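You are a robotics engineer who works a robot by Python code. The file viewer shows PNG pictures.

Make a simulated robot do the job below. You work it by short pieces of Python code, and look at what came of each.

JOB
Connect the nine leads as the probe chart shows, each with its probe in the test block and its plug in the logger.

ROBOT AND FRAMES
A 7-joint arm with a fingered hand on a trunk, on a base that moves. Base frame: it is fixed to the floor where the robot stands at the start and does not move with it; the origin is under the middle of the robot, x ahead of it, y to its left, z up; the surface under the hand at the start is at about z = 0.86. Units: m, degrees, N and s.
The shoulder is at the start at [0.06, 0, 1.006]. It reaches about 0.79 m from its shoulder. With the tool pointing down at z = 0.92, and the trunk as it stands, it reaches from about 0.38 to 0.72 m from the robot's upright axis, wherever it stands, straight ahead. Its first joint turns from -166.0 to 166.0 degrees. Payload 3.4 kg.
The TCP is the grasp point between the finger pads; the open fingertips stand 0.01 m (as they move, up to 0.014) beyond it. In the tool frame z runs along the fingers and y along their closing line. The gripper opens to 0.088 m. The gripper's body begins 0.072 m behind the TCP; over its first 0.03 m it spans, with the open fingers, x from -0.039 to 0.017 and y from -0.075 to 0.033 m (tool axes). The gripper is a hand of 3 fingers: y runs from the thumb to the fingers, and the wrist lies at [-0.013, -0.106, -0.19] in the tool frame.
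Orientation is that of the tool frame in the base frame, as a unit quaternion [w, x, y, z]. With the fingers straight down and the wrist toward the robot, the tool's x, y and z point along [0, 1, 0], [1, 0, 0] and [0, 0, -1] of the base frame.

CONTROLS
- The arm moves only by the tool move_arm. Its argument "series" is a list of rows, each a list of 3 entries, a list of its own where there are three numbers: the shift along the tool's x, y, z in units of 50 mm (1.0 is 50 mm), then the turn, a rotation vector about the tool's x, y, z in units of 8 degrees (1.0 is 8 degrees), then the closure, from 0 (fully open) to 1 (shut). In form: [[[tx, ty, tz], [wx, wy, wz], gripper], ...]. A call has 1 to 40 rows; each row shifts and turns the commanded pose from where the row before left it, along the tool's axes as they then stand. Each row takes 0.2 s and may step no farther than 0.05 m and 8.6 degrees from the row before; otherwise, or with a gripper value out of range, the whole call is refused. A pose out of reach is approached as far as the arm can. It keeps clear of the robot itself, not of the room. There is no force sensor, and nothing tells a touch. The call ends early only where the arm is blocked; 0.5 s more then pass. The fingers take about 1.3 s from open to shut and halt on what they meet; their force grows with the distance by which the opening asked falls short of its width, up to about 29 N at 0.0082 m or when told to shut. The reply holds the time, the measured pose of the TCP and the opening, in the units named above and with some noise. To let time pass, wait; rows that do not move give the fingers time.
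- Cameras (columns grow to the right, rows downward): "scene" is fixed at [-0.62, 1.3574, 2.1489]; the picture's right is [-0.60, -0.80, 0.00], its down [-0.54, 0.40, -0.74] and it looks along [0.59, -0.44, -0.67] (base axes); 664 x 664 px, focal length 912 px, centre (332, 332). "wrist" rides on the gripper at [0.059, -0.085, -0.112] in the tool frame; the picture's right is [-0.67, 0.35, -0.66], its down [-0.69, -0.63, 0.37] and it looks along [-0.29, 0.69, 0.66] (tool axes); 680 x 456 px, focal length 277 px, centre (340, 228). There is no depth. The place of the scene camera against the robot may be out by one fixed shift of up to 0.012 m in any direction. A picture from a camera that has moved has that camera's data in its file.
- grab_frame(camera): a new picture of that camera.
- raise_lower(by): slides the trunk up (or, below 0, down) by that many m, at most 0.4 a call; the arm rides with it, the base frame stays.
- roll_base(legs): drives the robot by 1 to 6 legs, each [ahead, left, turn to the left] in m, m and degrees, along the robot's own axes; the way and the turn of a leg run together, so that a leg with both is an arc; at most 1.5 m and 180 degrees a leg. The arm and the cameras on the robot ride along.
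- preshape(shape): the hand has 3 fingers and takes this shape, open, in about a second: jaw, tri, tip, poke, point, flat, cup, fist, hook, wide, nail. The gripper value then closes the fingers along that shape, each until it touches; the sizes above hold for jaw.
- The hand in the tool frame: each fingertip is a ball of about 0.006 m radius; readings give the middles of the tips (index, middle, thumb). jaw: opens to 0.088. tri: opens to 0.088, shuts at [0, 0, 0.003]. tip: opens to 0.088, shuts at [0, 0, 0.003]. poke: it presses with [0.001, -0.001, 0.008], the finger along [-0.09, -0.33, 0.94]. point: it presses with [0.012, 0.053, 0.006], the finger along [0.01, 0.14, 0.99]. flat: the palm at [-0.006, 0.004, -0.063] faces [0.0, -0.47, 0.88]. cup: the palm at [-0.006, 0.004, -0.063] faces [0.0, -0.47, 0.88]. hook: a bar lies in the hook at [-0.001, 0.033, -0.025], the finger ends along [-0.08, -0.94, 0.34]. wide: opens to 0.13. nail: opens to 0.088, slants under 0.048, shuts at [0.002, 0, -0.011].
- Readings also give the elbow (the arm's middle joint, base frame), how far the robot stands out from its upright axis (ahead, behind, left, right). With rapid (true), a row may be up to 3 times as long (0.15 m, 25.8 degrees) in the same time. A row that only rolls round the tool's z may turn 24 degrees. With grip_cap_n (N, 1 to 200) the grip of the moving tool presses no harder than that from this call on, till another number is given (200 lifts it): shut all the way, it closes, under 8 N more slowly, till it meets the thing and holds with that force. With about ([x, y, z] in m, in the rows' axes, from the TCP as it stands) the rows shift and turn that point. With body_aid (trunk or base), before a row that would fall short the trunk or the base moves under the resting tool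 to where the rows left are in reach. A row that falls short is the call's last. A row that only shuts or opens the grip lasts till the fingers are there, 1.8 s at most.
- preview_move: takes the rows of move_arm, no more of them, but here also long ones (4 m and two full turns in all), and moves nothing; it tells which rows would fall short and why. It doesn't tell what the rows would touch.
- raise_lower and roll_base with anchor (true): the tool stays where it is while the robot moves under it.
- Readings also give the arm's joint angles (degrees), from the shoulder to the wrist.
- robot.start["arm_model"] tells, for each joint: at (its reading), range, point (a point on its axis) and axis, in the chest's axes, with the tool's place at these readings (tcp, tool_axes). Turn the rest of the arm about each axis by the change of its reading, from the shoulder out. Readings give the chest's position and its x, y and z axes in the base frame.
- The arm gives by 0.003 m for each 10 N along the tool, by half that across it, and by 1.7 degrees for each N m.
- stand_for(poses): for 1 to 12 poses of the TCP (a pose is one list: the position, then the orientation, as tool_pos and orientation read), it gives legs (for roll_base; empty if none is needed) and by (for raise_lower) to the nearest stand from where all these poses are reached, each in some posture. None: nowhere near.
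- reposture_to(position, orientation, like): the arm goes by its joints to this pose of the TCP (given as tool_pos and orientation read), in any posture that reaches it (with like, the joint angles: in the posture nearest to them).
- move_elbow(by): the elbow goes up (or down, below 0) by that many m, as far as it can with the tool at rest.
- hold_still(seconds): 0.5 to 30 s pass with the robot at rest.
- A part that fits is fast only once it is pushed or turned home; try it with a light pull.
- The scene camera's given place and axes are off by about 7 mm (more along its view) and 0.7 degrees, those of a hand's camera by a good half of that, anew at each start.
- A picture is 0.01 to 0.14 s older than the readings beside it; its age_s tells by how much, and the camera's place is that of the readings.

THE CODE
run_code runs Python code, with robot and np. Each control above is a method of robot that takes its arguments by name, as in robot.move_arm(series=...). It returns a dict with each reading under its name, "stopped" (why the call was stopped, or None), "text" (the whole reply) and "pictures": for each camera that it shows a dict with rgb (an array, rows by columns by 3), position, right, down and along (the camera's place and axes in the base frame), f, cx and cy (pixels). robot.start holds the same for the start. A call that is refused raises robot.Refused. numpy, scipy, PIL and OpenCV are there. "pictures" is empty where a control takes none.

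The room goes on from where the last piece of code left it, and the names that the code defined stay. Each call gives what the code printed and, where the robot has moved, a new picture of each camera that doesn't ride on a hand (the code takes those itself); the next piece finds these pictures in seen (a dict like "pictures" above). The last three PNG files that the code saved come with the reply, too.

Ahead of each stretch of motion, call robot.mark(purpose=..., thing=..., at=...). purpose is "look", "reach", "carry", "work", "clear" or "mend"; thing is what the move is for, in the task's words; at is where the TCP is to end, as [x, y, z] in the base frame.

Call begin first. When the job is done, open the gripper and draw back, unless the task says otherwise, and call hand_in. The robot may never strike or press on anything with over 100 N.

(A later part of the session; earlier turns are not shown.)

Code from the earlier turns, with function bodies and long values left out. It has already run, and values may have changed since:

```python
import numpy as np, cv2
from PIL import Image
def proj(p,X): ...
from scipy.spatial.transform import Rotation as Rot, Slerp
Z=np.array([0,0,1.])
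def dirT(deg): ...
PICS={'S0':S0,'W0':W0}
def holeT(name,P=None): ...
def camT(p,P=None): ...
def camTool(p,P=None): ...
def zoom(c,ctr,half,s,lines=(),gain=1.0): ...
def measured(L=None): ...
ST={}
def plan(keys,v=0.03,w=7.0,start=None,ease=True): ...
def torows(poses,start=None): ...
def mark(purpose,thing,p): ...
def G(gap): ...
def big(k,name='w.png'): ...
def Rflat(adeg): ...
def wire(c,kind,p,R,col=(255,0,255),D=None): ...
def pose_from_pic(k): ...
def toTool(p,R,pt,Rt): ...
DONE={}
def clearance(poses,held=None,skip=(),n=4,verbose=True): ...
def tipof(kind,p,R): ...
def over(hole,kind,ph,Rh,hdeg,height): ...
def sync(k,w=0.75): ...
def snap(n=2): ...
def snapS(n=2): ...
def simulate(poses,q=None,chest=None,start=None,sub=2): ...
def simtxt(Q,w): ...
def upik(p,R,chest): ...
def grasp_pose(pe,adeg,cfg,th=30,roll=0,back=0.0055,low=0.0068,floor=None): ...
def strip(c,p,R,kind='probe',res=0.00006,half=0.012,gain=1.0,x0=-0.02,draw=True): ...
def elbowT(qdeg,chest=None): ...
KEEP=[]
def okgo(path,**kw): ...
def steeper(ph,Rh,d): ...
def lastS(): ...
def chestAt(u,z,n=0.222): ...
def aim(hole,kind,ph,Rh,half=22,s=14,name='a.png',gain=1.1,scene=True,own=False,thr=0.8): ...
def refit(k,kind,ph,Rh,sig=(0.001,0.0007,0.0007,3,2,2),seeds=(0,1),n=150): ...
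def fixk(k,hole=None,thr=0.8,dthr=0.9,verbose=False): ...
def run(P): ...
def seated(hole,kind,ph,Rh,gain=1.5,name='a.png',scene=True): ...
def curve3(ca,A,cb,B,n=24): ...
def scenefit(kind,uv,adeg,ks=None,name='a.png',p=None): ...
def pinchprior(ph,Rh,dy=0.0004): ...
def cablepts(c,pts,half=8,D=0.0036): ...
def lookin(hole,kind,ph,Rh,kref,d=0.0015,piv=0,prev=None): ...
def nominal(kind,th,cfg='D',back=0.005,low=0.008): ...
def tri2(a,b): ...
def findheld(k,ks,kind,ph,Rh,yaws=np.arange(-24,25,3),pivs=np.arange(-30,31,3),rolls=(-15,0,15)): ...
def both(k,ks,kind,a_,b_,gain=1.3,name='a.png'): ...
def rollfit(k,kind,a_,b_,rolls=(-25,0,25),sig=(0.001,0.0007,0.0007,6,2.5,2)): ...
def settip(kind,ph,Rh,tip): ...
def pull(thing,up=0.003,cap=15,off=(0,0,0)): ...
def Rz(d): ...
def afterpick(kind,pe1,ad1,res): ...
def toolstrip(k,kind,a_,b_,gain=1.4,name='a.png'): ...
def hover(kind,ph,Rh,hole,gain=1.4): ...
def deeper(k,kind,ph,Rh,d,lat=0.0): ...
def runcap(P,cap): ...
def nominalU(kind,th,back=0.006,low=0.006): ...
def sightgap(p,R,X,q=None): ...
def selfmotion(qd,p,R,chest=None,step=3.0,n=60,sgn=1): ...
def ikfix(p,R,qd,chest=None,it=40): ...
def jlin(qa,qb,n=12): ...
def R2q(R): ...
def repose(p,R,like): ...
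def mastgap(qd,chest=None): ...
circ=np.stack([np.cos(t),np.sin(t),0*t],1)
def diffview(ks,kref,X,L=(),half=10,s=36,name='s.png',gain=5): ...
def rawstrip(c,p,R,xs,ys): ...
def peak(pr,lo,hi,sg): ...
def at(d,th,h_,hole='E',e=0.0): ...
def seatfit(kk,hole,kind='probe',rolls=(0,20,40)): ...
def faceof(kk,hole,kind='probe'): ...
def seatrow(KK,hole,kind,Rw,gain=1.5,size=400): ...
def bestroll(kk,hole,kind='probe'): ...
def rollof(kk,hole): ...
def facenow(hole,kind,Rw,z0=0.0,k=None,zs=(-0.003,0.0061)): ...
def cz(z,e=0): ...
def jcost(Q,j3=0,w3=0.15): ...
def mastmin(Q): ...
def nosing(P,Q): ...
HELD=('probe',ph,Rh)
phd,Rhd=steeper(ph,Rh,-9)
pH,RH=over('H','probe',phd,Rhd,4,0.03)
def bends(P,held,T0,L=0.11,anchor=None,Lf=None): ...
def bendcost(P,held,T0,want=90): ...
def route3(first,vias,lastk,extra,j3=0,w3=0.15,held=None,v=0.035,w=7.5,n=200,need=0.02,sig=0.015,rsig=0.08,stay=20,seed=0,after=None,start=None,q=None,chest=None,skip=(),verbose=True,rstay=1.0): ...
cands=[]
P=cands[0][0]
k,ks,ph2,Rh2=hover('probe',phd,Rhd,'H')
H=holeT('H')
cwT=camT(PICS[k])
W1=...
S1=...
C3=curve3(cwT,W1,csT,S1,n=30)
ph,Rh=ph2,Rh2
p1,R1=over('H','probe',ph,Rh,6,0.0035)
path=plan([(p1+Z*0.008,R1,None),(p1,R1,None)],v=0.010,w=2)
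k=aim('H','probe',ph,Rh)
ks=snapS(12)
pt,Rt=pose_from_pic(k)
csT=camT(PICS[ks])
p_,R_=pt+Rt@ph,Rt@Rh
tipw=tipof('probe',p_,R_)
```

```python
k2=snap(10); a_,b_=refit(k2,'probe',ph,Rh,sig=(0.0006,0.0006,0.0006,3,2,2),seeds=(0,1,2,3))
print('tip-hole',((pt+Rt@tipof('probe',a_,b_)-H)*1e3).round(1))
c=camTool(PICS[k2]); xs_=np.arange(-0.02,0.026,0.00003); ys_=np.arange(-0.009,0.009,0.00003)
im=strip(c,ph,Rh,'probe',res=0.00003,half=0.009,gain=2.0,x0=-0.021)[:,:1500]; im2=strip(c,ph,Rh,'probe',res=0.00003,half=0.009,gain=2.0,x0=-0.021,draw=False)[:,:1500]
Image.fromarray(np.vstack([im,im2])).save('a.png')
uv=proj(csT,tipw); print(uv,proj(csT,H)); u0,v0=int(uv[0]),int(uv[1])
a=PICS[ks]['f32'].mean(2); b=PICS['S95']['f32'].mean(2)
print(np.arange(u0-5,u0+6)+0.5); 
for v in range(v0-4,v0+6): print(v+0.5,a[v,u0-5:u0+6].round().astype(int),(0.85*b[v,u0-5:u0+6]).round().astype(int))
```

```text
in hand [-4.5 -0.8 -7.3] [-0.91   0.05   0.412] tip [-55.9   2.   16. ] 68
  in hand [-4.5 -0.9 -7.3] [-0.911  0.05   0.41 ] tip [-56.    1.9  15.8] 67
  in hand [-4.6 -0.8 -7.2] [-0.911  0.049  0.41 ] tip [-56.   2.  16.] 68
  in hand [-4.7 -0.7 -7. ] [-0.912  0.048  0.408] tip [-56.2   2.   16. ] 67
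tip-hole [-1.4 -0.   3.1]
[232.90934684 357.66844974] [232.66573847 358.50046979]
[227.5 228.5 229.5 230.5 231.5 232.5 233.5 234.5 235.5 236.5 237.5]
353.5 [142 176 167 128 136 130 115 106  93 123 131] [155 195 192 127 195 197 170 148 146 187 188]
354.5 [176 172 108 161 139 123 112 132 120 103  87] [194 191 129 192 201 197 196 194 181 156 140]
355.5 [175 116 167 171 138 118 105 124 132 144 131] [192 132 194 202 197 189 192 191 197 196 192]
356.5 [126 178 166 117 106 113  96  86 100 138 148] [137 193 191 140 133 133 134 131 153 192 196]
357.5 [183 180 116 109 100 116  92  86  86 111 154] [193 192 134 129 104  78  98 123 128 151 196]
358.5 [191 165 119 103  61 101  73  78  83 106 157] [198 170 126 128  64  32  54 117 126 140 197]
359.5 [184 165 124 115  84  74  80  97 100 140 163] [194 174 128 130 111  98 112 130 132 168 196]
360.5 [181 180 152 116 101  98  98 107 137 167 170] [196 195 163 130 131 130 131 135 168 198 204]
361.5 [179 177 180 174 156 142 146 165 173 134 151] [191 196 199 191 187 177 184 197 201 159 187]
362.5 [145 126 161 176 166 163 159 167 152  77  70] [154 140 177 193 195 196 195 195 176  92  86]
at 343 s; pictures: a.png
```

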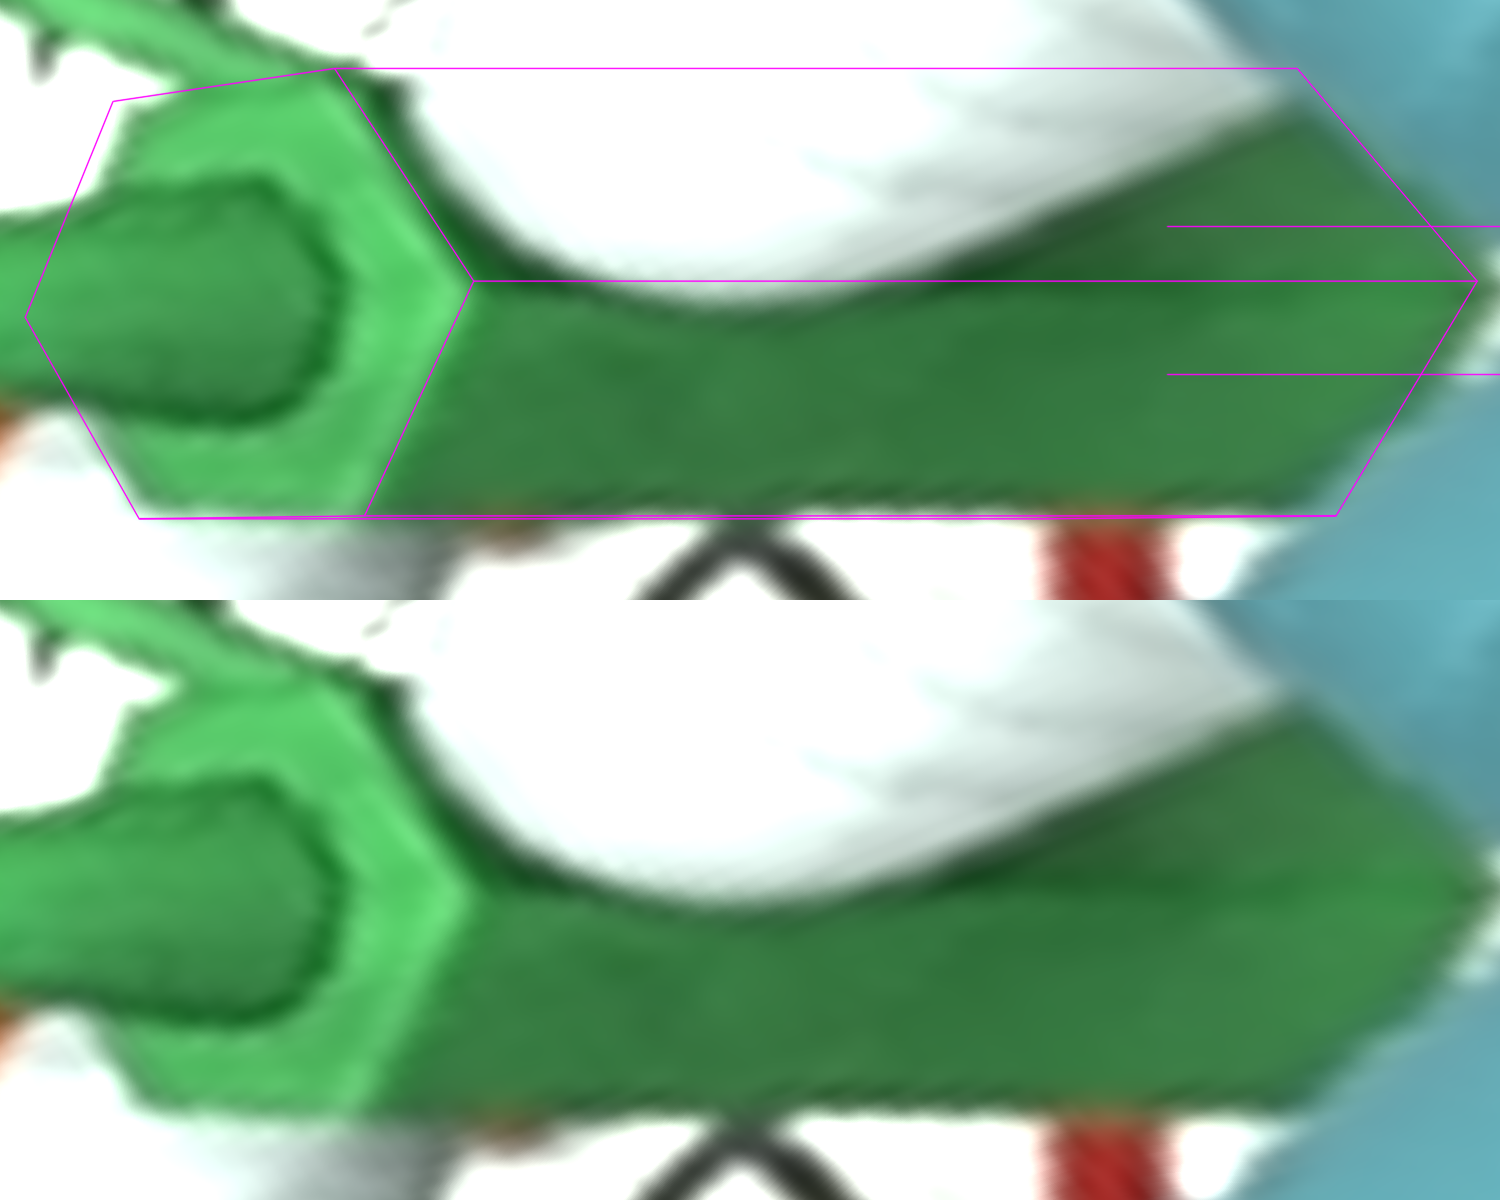

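```python
ph,Rh=a_,b_; p0_=ST['p'].copy(); mv=np.array([0.0014,-0.0012,0])
mark('work','green probe into well H',p0_+mv-Z*0.008); run([(p0_+mv,ST['R'],1.0),(p0_+mv-Z*0.004,ST['R'],1.0),(p0_+mv-Z*0.008,ST['R'],1.0)])
k=aim('H','probe',ph,Rh); big(k,'b.png')
```

```text
lag [-1.6  0.  -1.3] [-0.11 -0.09  0.01] t 343.8 stopped None tcpT [0.7907 0.4774 0.9816] gap 0.0077 q [85.1, -60.7, 82.1, 94.2, 10.6, 40.3, 130.8] baseT [0.222 0.319] 0.3 chest z 0.878
[[0.0024, 0.0091, -0.0104], [-0.0067, -0.0021, -0.0494], [0.0019, -0.0115, -0.0114]]
W149 rings ['A', 'D', 'G', '8'] pic-cmd [-1.  -0.  -1.3] meas-cmd [-1.6  0.  -1.3] tip - hole [ 0.2 -1.8 -5.7]
at 344 s; pictures: scene, a.png, strip.png, b.png
```

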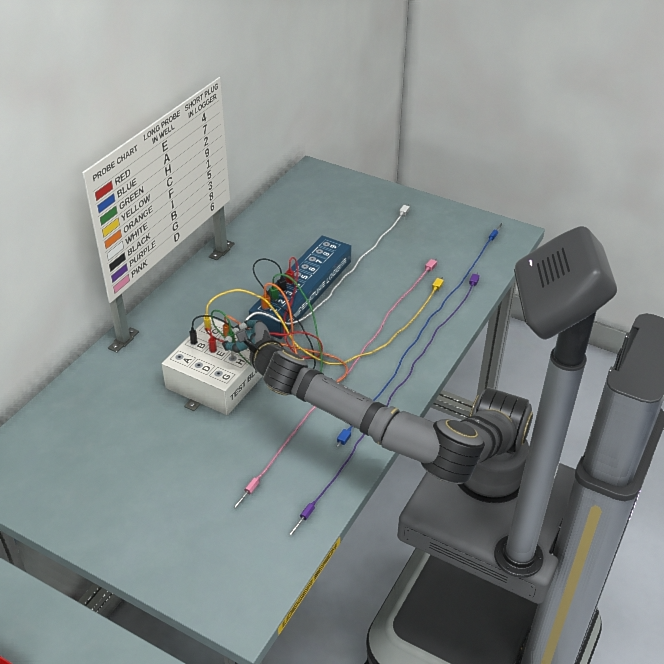

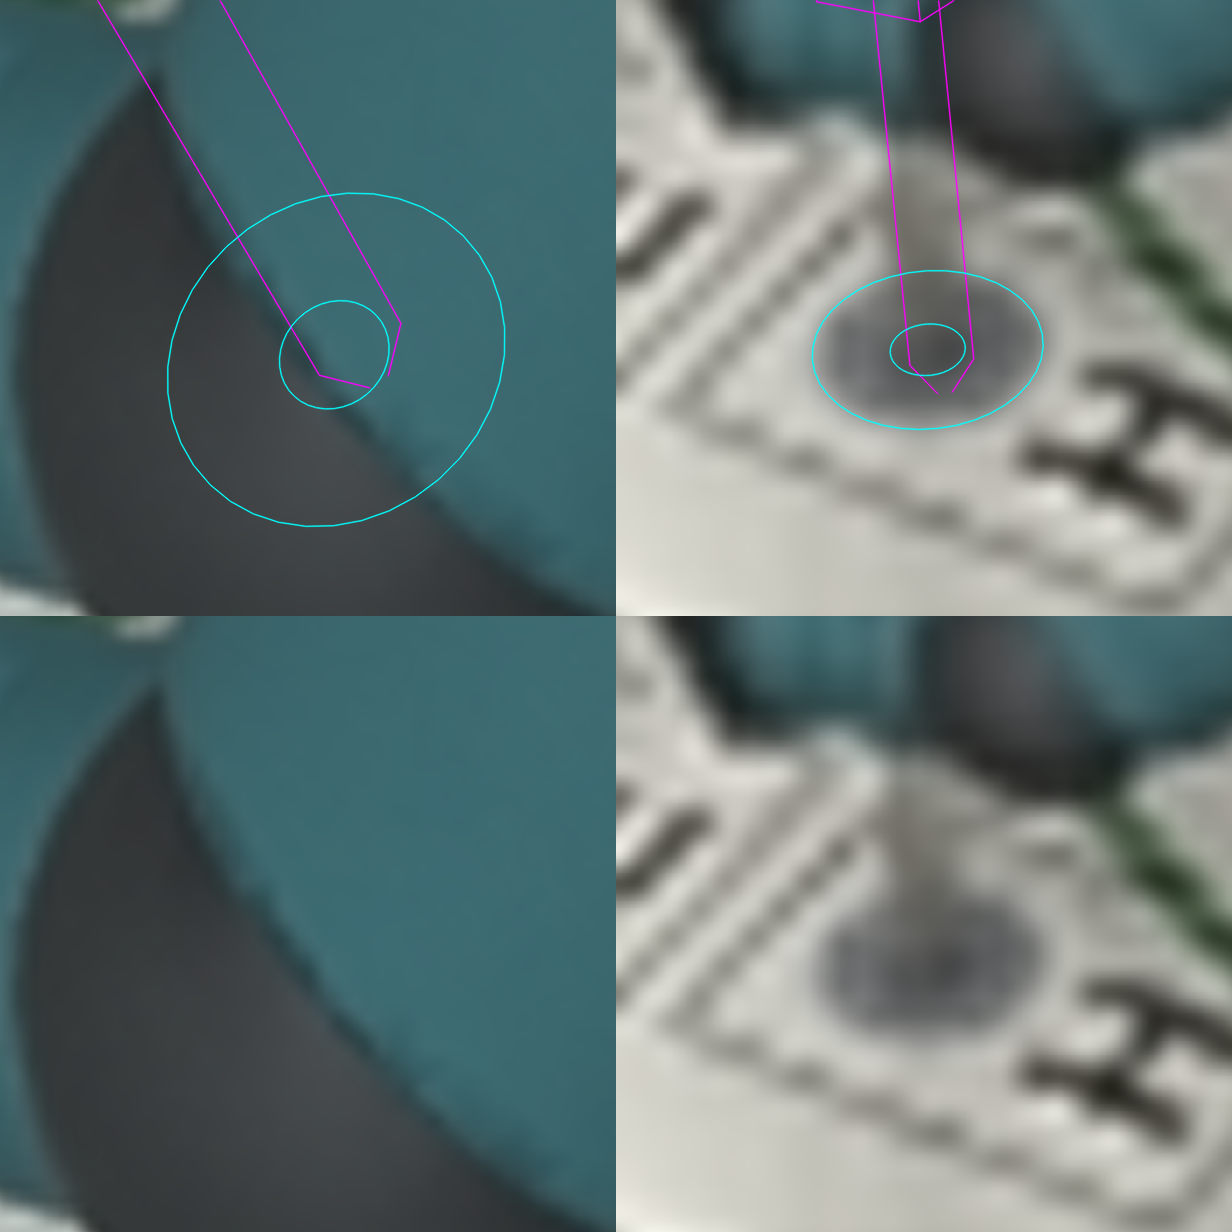

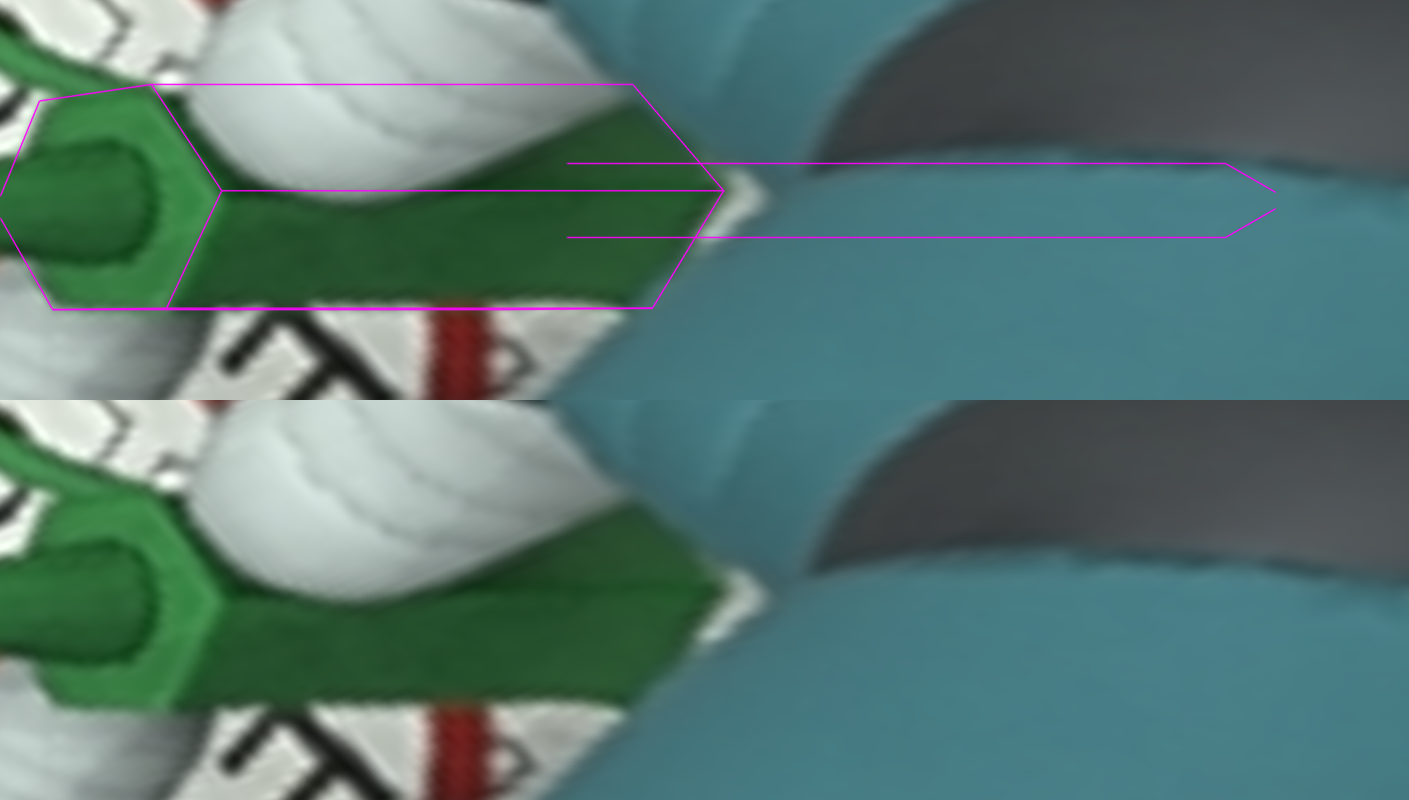

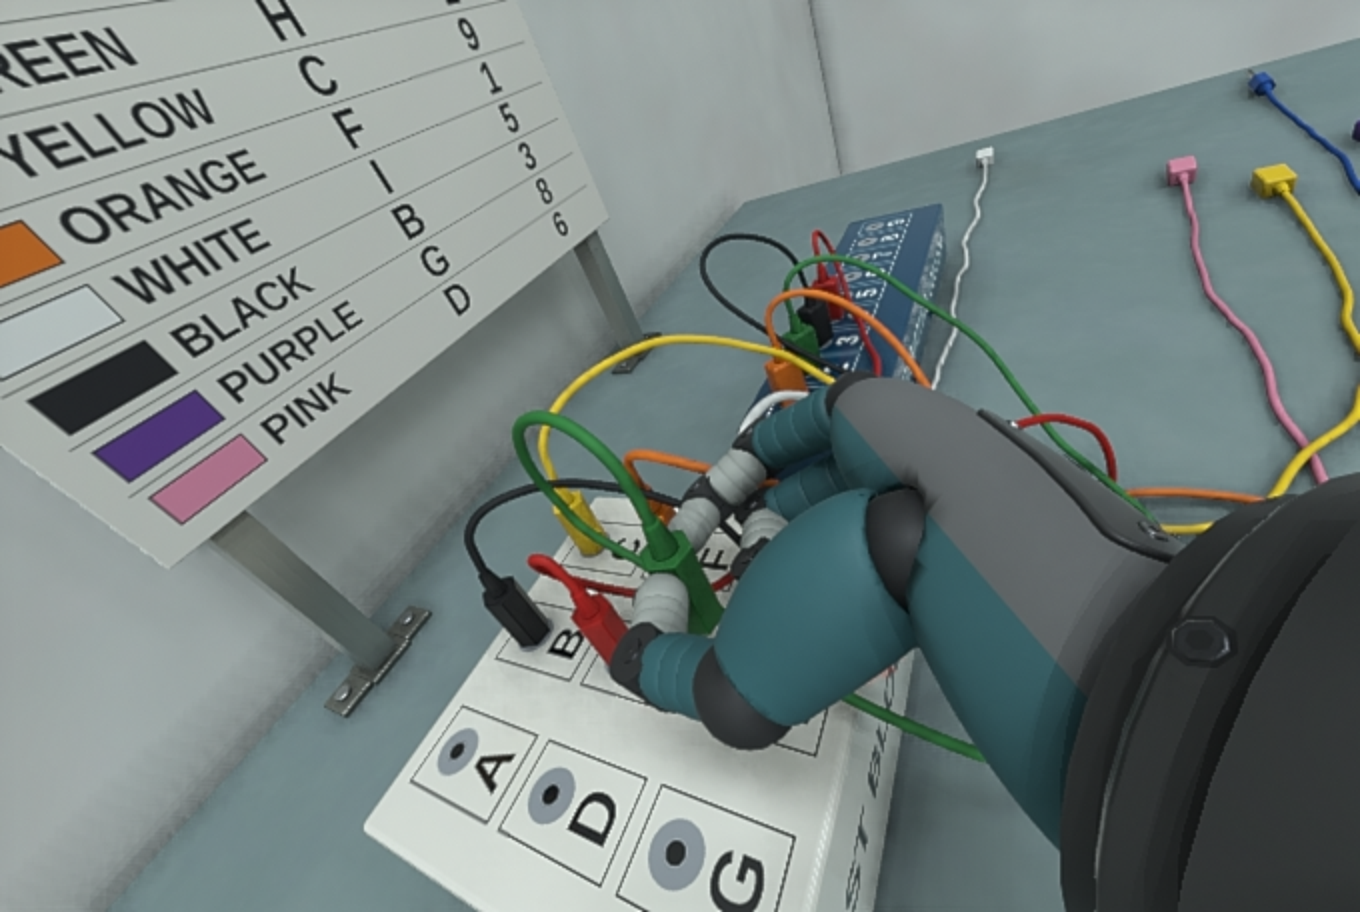

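```python
pt,Rt=pose_from_pic(k); ph,Rh=settip('probe',ph,Rh,Rt.T@(H-Z*0.0057-pt)); print((ph*1e3).round(1),Rh[:,0].round(3),(Rt@Rh[:,0]).round(3))
base=0.6*(pt-ST['p'])+0.4*(measured()[0]-ST['p']); corr=-base; th0=np.degrees(np.arcsin(Rh[2,0]))
def at(d,th,h_,hole,e=0.0,kind='probe'):
    p,R=over(hole,kind,*steeper(ph,Rh,th-th0),h_,-d); return (p+corr-Z*e+dirT(h_)*0.2*e,R,1.0)
for h_ in (4,0,-4,-8,-12): print(h_,end=' '); clearance([at(0.0425,27,h_,'H')],None,skip=[b[0] for b in KEEP],n=4)
P2=[at(0.011,24.5,4,'H'),at(0.017,25,1,'H'),at(0.0235,25.5,-2,'H'),at(0.030,26,-5,'H'),at(0.0365,26.5,-7,'H',0.001),at(0.0425,27,-8,'H',0.002),at(0.0425,27,-8,'H',0.0045),at(0.0425,27,-8,'H',0.0065)]
Q,miss=simulate(P2); print(simtxt(Q,miss),elbowT(Q[-1]).round(2))
if 'every row is in reach' in robot.preview_move(series=torows(P2))['text']:
    mark('work','green probe into well H',P2[5][0]); runcap(P2,22)
    phs,Rhs=steeper(ph,Rh,27-th0); k,face=seated('H','probe',phs,Rhs); big(k,'b.png'); print('net lag',((0.5*(pose_from_pic(k)[0]+measured()[0])-ST['p']-base)*1e3).round(1))
```

```text
[-4.6 -1.  -7.2] [-0.912  0.021  0.41 ] [-0.004  0.017 -1.   ]
4 clear: in I -0mm ipip@0, tail I 6mm ipip@0, block 12mm mpip@0, in E 30mm itip@0
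0 clear: in I 2mm ipip@0, tail I 8mm ipip@0, block 12mm mpip@0, in E 31mm itip@0
-4 clear: in I 5mm ipip@0, tail I 11mm ipip@0, block 12mm mpip@0, in E 31mm ttip@0
-8 clear: in I 7mm ipip@0, block 12mm mpip@0, tail I 13mm ipip@0, in E 30mm ttip@0
-12 clear: in I 10mm ipip@0, block 12mm mpip@0, tail I 16mm ipip@0, in E 29mm ttip@0
end [ 93. -70.  86.  83.  11.  57. 140.] j1 86..93 j4 83..93 j5 10..11 j6 42..58 j7 132..140 step 4 miss 0 [0.33 0.56 0.97]
lag [-2.1  0.   2.6] t 345.7 stopped None tcpT [0.7915 0.4762 0.9418] gap 0.0072 q [93.0, -69.8, 85.4, 83.3, 11.7, 56.9, 140.0] baseT [0.222 0.319] 0.3 chest z 0.8781
[[0.0024, 0.0091, -0.0104], [-0.0067, -0.0021, -0.0494], [0.0032, -0.0113, -0.0118]]
W150 rings ['A', 'D', 'G', '8'] pic-cmd [-1.2  0.1  2.7] face - hole [-0.3 -0.5 -0. ] axis [-0.027 -0.013 -1.   ] in hand [-2.7 -0.6 -9.1] score 72
net lag [-0.4  0.1  4. ]
at 346 s; pictures: scene, a.png, b.png
```

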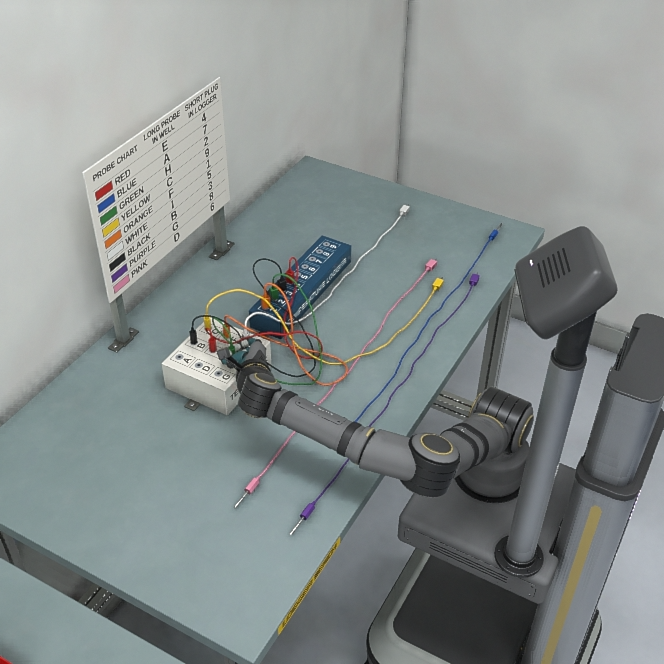

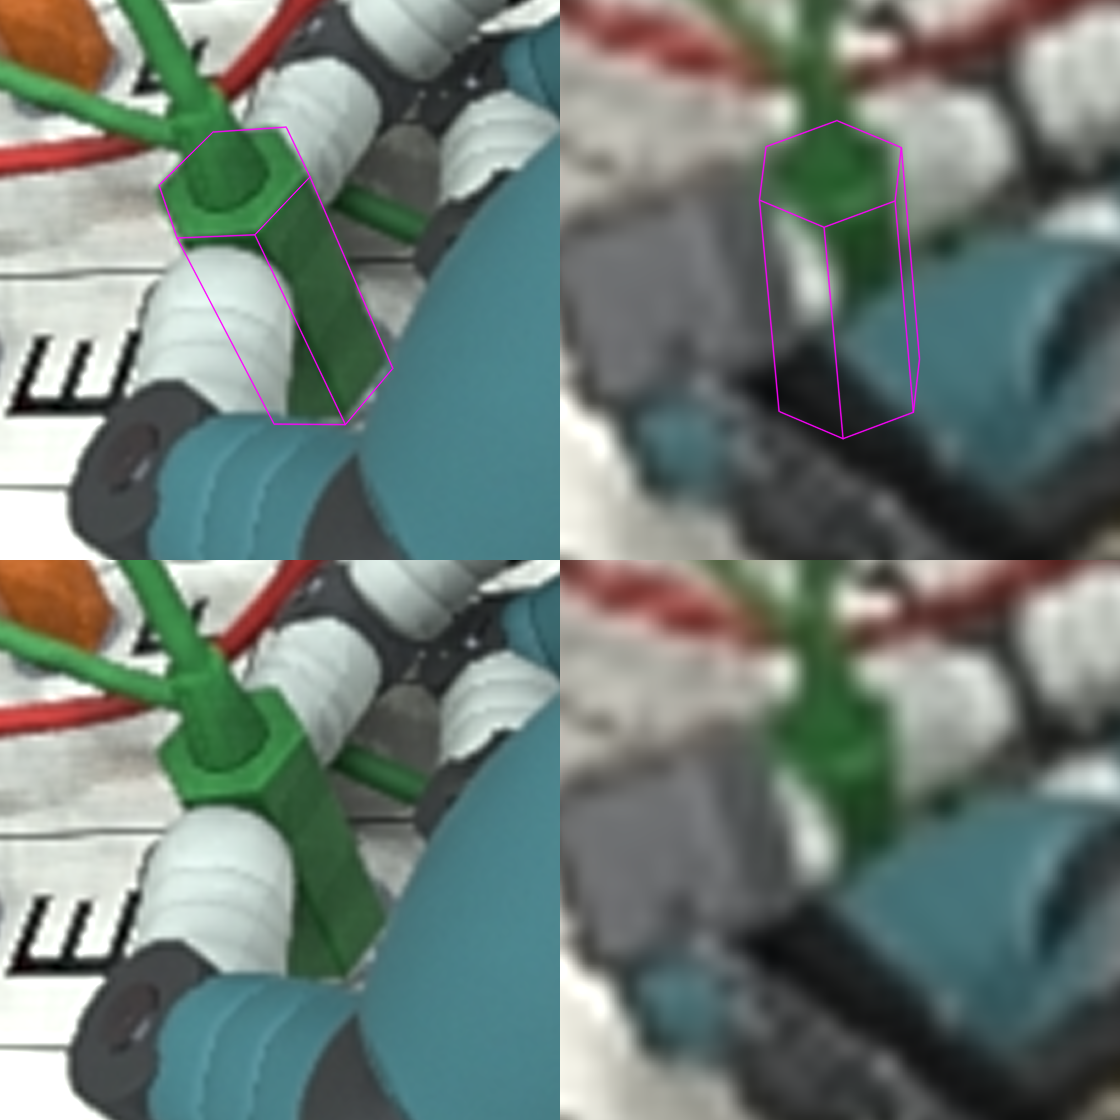

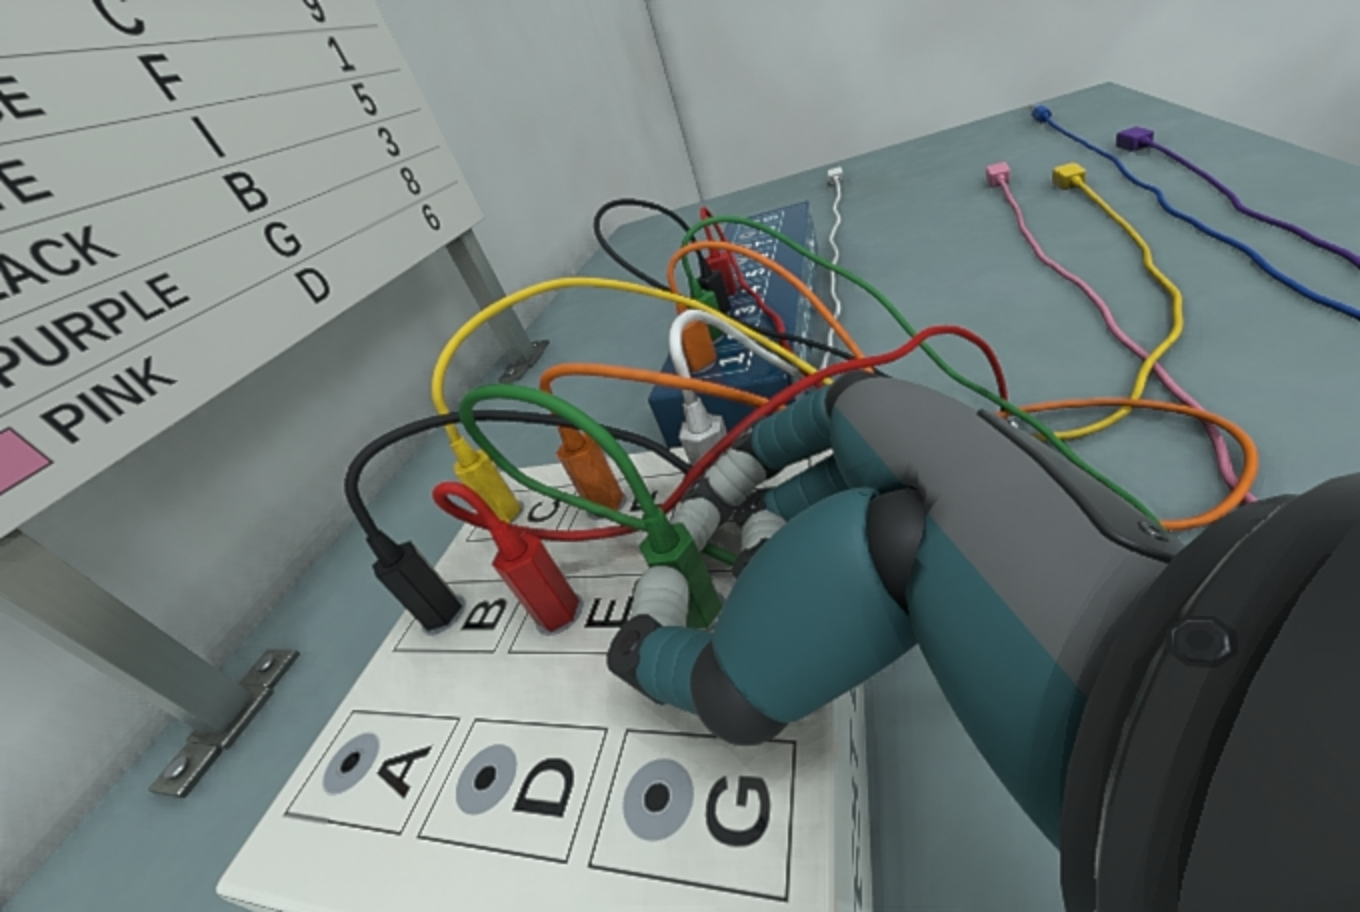

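```python
def lightpull(thing,h_,net,extra=0.002):
    p0_=ST['p'].copy(); R_=ST['R']; n0=p0_+Z*net-dirT(h_)*0.2*net; P=[((p0_+n0)/2,R_,1.0),(n0,R_,1.0),(n0+Z*extra,R_,1.0)]
    mark('work',thing,P[-1][0]); run(P); return n0
n0=lightpull('green probe in well H',-8,0.004,0.002)
k,face=seated('H','probe',phs,Rhs); print('net lag',((0.5*(pose_from_pic(k)[0]+measured()[0])-ST['p']-base)*1e3).round(1))
ks=lastS()
pe,ad=scenefit('plug',(404,209),-90,name='b.png')
Image.fromarray(PICS[lastS()]['rgb']).crop((170,190,520,420)).resize((1400,920),Image.BICUBIC).save('s.png')
```

```text
lag [-1.1  0.4 -3.5] [-0.05 -0.12  0.03] t 346.6 stopped None tcpT [0.7913 0.4763 0.9423] gap 0.0067 q [92.8, -69.6, 85.2, 83.3, 11.7, 57.1, 139.6] baseT [0.222 0.319] 0.3 chest z 0.8778
[[0.0024, 0.0091, -0.0104], [-0.0067, -0.0021, -0.0494], [0.0026, -0.0104, -0.0123]]
W151 rings ['A', 'D', 'G'] pic-cmd [-0.7  0.1 -3. ] face - hole [-0.5 -0.2 -0.3] axis [-0.022 -0.005 -1.   ] in hand [-3.2 -0.8 -8.8] score 62
net lag [ 0.4  0.2 -2. ]
plug [([0.7543, -0.2328, 0.8655], np.float64(-84.9), 40), ([0.7544, -0.2328, 0.8656], np.float64(-85.2), 40)]
at 347 s; pictures: scene, a.png, b.png, s.png
```

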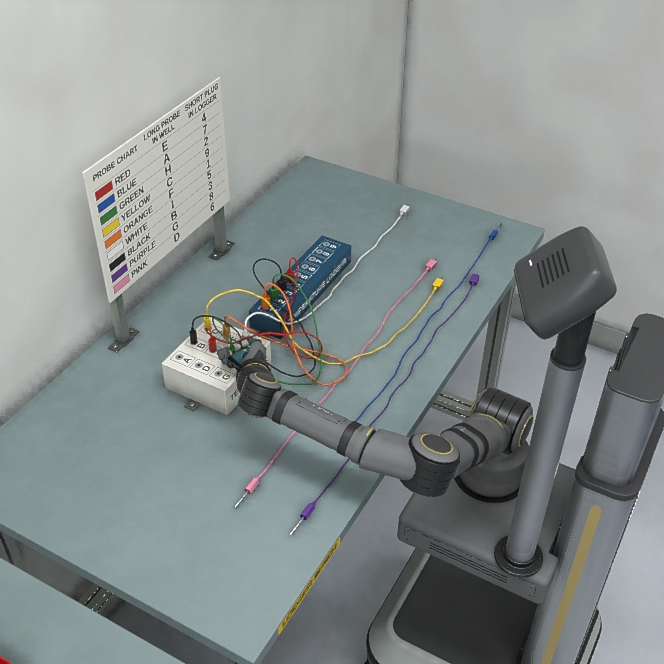

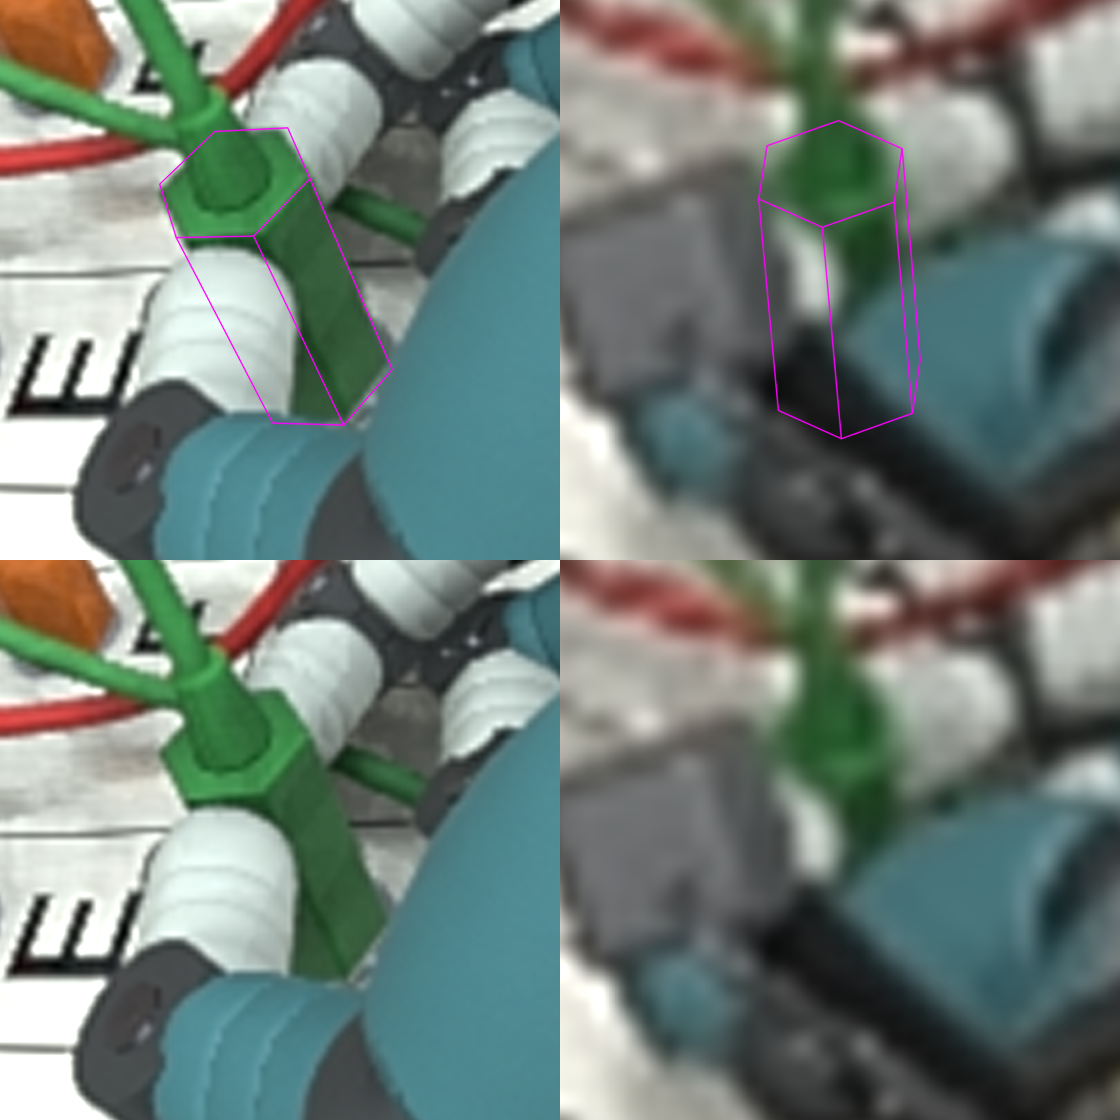

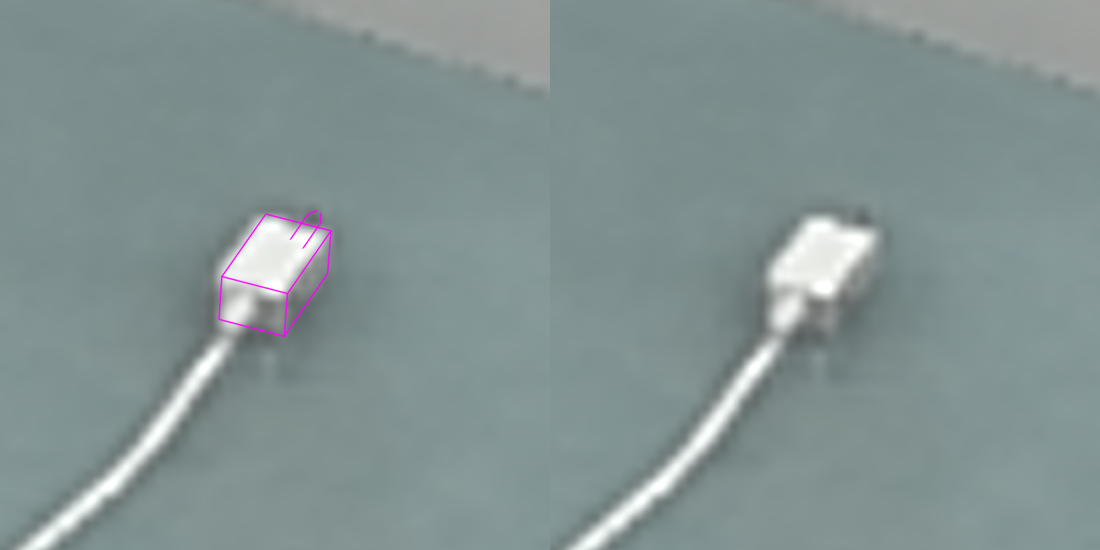

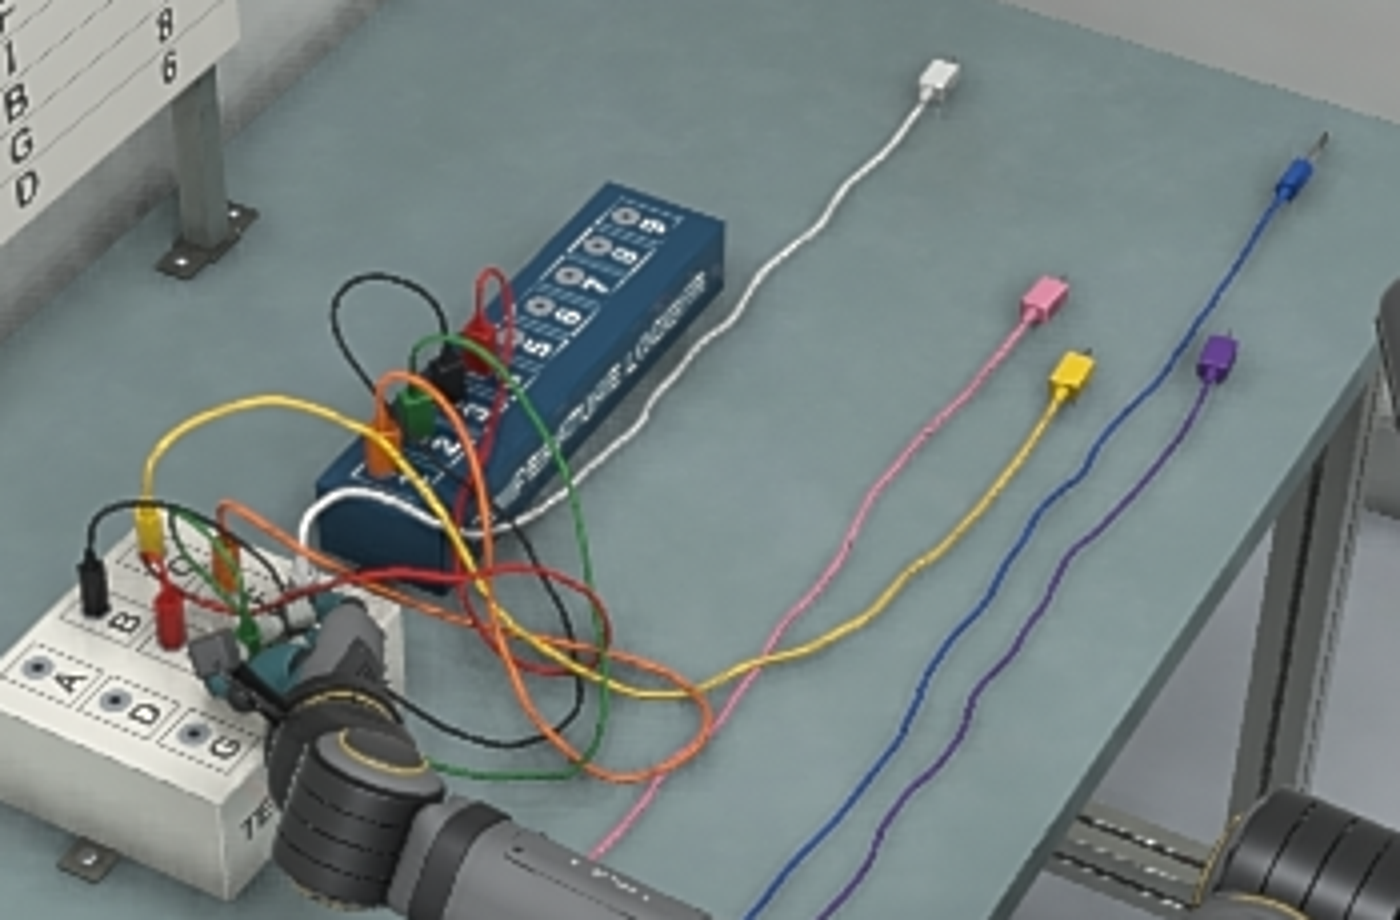

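```python
DONE['H']='green'
peW,adW=pe.copy(),ad
pg,Rg=grasp_pose(peW,adW,'U',th=28,roll=1,back=0.004,low=0.008)
phn,Rhn=toTool(peW,Rflat(adW),pg,Rg); print((phn*1e3).round(1),Rhn[:,0].round(3))
for ub in (0.10,0.15,0.2):
    ch=chestAt(ub,0.878); qg,e_=upik(pg,Rg,ch); print(ub,'pick',qg.round(0),round(e_,3))
    for h_ in (45,60,75,90,105):
        p_,R_=over('5','plug',phn,Rhn,h_,-0.0142); q_,e_=upik(p_,R_,ch); print('   ',h_,q_.round(0),round(e_,3),end=' ')
        clearance([(p_,R_,1)],None,skip=[b[0] for b in KEEP],n=3)
```

```text
[-1.6 -0.5 -7.4] [-0.883  0.     0.469]
0.1 pick [ 37.  25.   0.  84.  17.  26. -64.] 0
    45 [  -4.    7.    0.  114.  179.   10. -107.] 0 clear: in 4 8mm ttip@0, logger 9mm mpip@0, tail 4 16mm ttip@0
    60 [  3.  11.   0. 110. 107.  22. -45.] 0 clear: logger 9mm mpip@0, in 4 12mm ttip@0, tail 4 19mm ttip@0
    75 [  9.  17.   0. 101.  89.  40. -36.] 0 clear: logger 9mm mpip@0, in 4 15mm ttip@0, tail 4 22mm ttip@0
    90 [ 13.  27.   0.  87.  79.  57. -33.] 0 clear: logger 9mm mpip@0, in 4 17mm itip@0, tail 4 24mm itip@0
    105 [ 14.  39.   0.  69.  72.  73. -30.] 0 clear: logger 9mm mpip@0, in 4 15mm itip@0, tail 4 21mm itip@0
0.15 pick [ 42.  32.   0.  73.  21.  31. -70.] 0
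    45 [  4.   7.   0. 114. 140.  12. -71.] 0 clear: in 4 8mm ttip@0, logger 9mm mpip@0, tail 4 16mm ttip@0
    60 [ 11.  12.   0. 108.  99.  29. -41.] 0 clear: logger 9mm mpip@0, in 4 12mm ttip@0, tail 4 19mm ttip@0
    75 [ 16.  20.   0.  98.  85.  46. -35.] 0 clear: logger 9mm mpip@0, in 4 15mm ttip@0, tail 4 22mm ttip@0
    90 [ 19.  30.   0.  83.  76.  62. -33.] 0 clear: logger 9mm mpip@0, in 4 17mm itip@0, tail 4 24mm itip@0
    105 [ 19.  42.   0.  63.  70.  79. -30.] 0 clear: logger 9mm mpip@0, in 4 15mm itip@0, tail 4 21mm itip@0
0.2 pick [ 46.  42.   0.  58.  23.  38. -73.] 0
    45 [ 12.   8.   0. 113. 118.  17. -53.] 0 clear: in 4 8mm ttip@0, logger 9mm mpip@0, tail 4 16mm ttip@0
    60 [ 18.  14.   0. 105.  93.  35. -38.] 0 clear: logger 9mm mpip@0, in 4 12mm ttip@0, tail 4 19mm ttip@0
    75 [ 23.  23.   0.  93.  81.  52. -34.] 0 clear: logger 9mm mpip@0, in 4 15mm ttip@0, tail 4 22mm ttip@0
    90 [ 24.  34.   0.  76.  74.  68. -32.] 0 clear: logger 9mm mpip@0, in 4 17mm itip@0, tail 4 24mm itip@0
    105 [ 24.  48.   0.  53.  69.  85. -28.] 0 clear: logger 9mm mpip@0, in 4 15mm itip@0, tail 4 21mm itip@0
at 347 s; pictures: none, as the robot has not moved
```

```python
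R_=ST['R']; gO=G(0.022); hd_=dirT(-8); p0_=n0+Z*0.0005
Rr=Rz(14)@Rot.from_rotvec(dirT(82)*6,degrees=True).as_matrix()@R_
P=plan([(p0_-hd_*0.022+Z*0.004+[0,0.002,0],R_,None),(p0_-hd_*0.05+Z*0.025+[0,0.005,0],R_,None),(np.array([0.73,0.47,1.06]),Rr,None)],v=0.025,start=(p0_,R_,gO))
clearance(P,None,skip=[b[0] for b in KEEP]+['in H','tail H'],n=4); Q,miss=simulate(P); print(simtxt(Q,miss),mastmin(Q))
full=[(p0_,R_,1.0),(p0_,R_,gO)]+P
if 'every row is in reach' in robot.preview_move(series=torows(full))['text']:
    mark('clear','green probe',P[-1][0]); run(full)
    k=snap(4); ks=snapS(4); fixk(k); big(k,'b.png'); print(rollof(k,'H'),rollof(k,'E')); Image.fromarray(PICS[ks]['rgb']).crop((150,240,400,430)).resize((1250,950),Image.BICUBIC).save('s.png')
```

```text
clear: in I 10mm ipip@0, block 11mm mpip@0, tail I 16mm ipip@0, in E 33mm ttip@0
end [ 75. -50.  71.  89.   5.  57. 118.] j1 75..91 j4 85..90 j5 5..11 j6 57..61 j7 118..140 step 6 miss 0 0.117
lag [-2.  -0.5 -2.1] [ 0.12 -0.23 -0.05] t 349.9 stopped None tcpT [0.7279 0.4682 1.0582] gap 0.0232 q [74.0, -49.8, 71.0, 90.5, 4.5, 55.8, 118.1] baseT [0.222 0.319] 0.3 chest z 0.8786
[[0.001, 0.0184, -0.0103], [-0.0074, -0.0033, -0.04], [0.0009, -0.0174, -0.0125]]
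(36.6, [0.1, 0.9, -0.3], [0.009, 0.018], 58) (34.6, [0.1, 0.2, 0.2], [0.011, 0.01], 94)
at 350 s; pictures: scene, b.png, s.png
```

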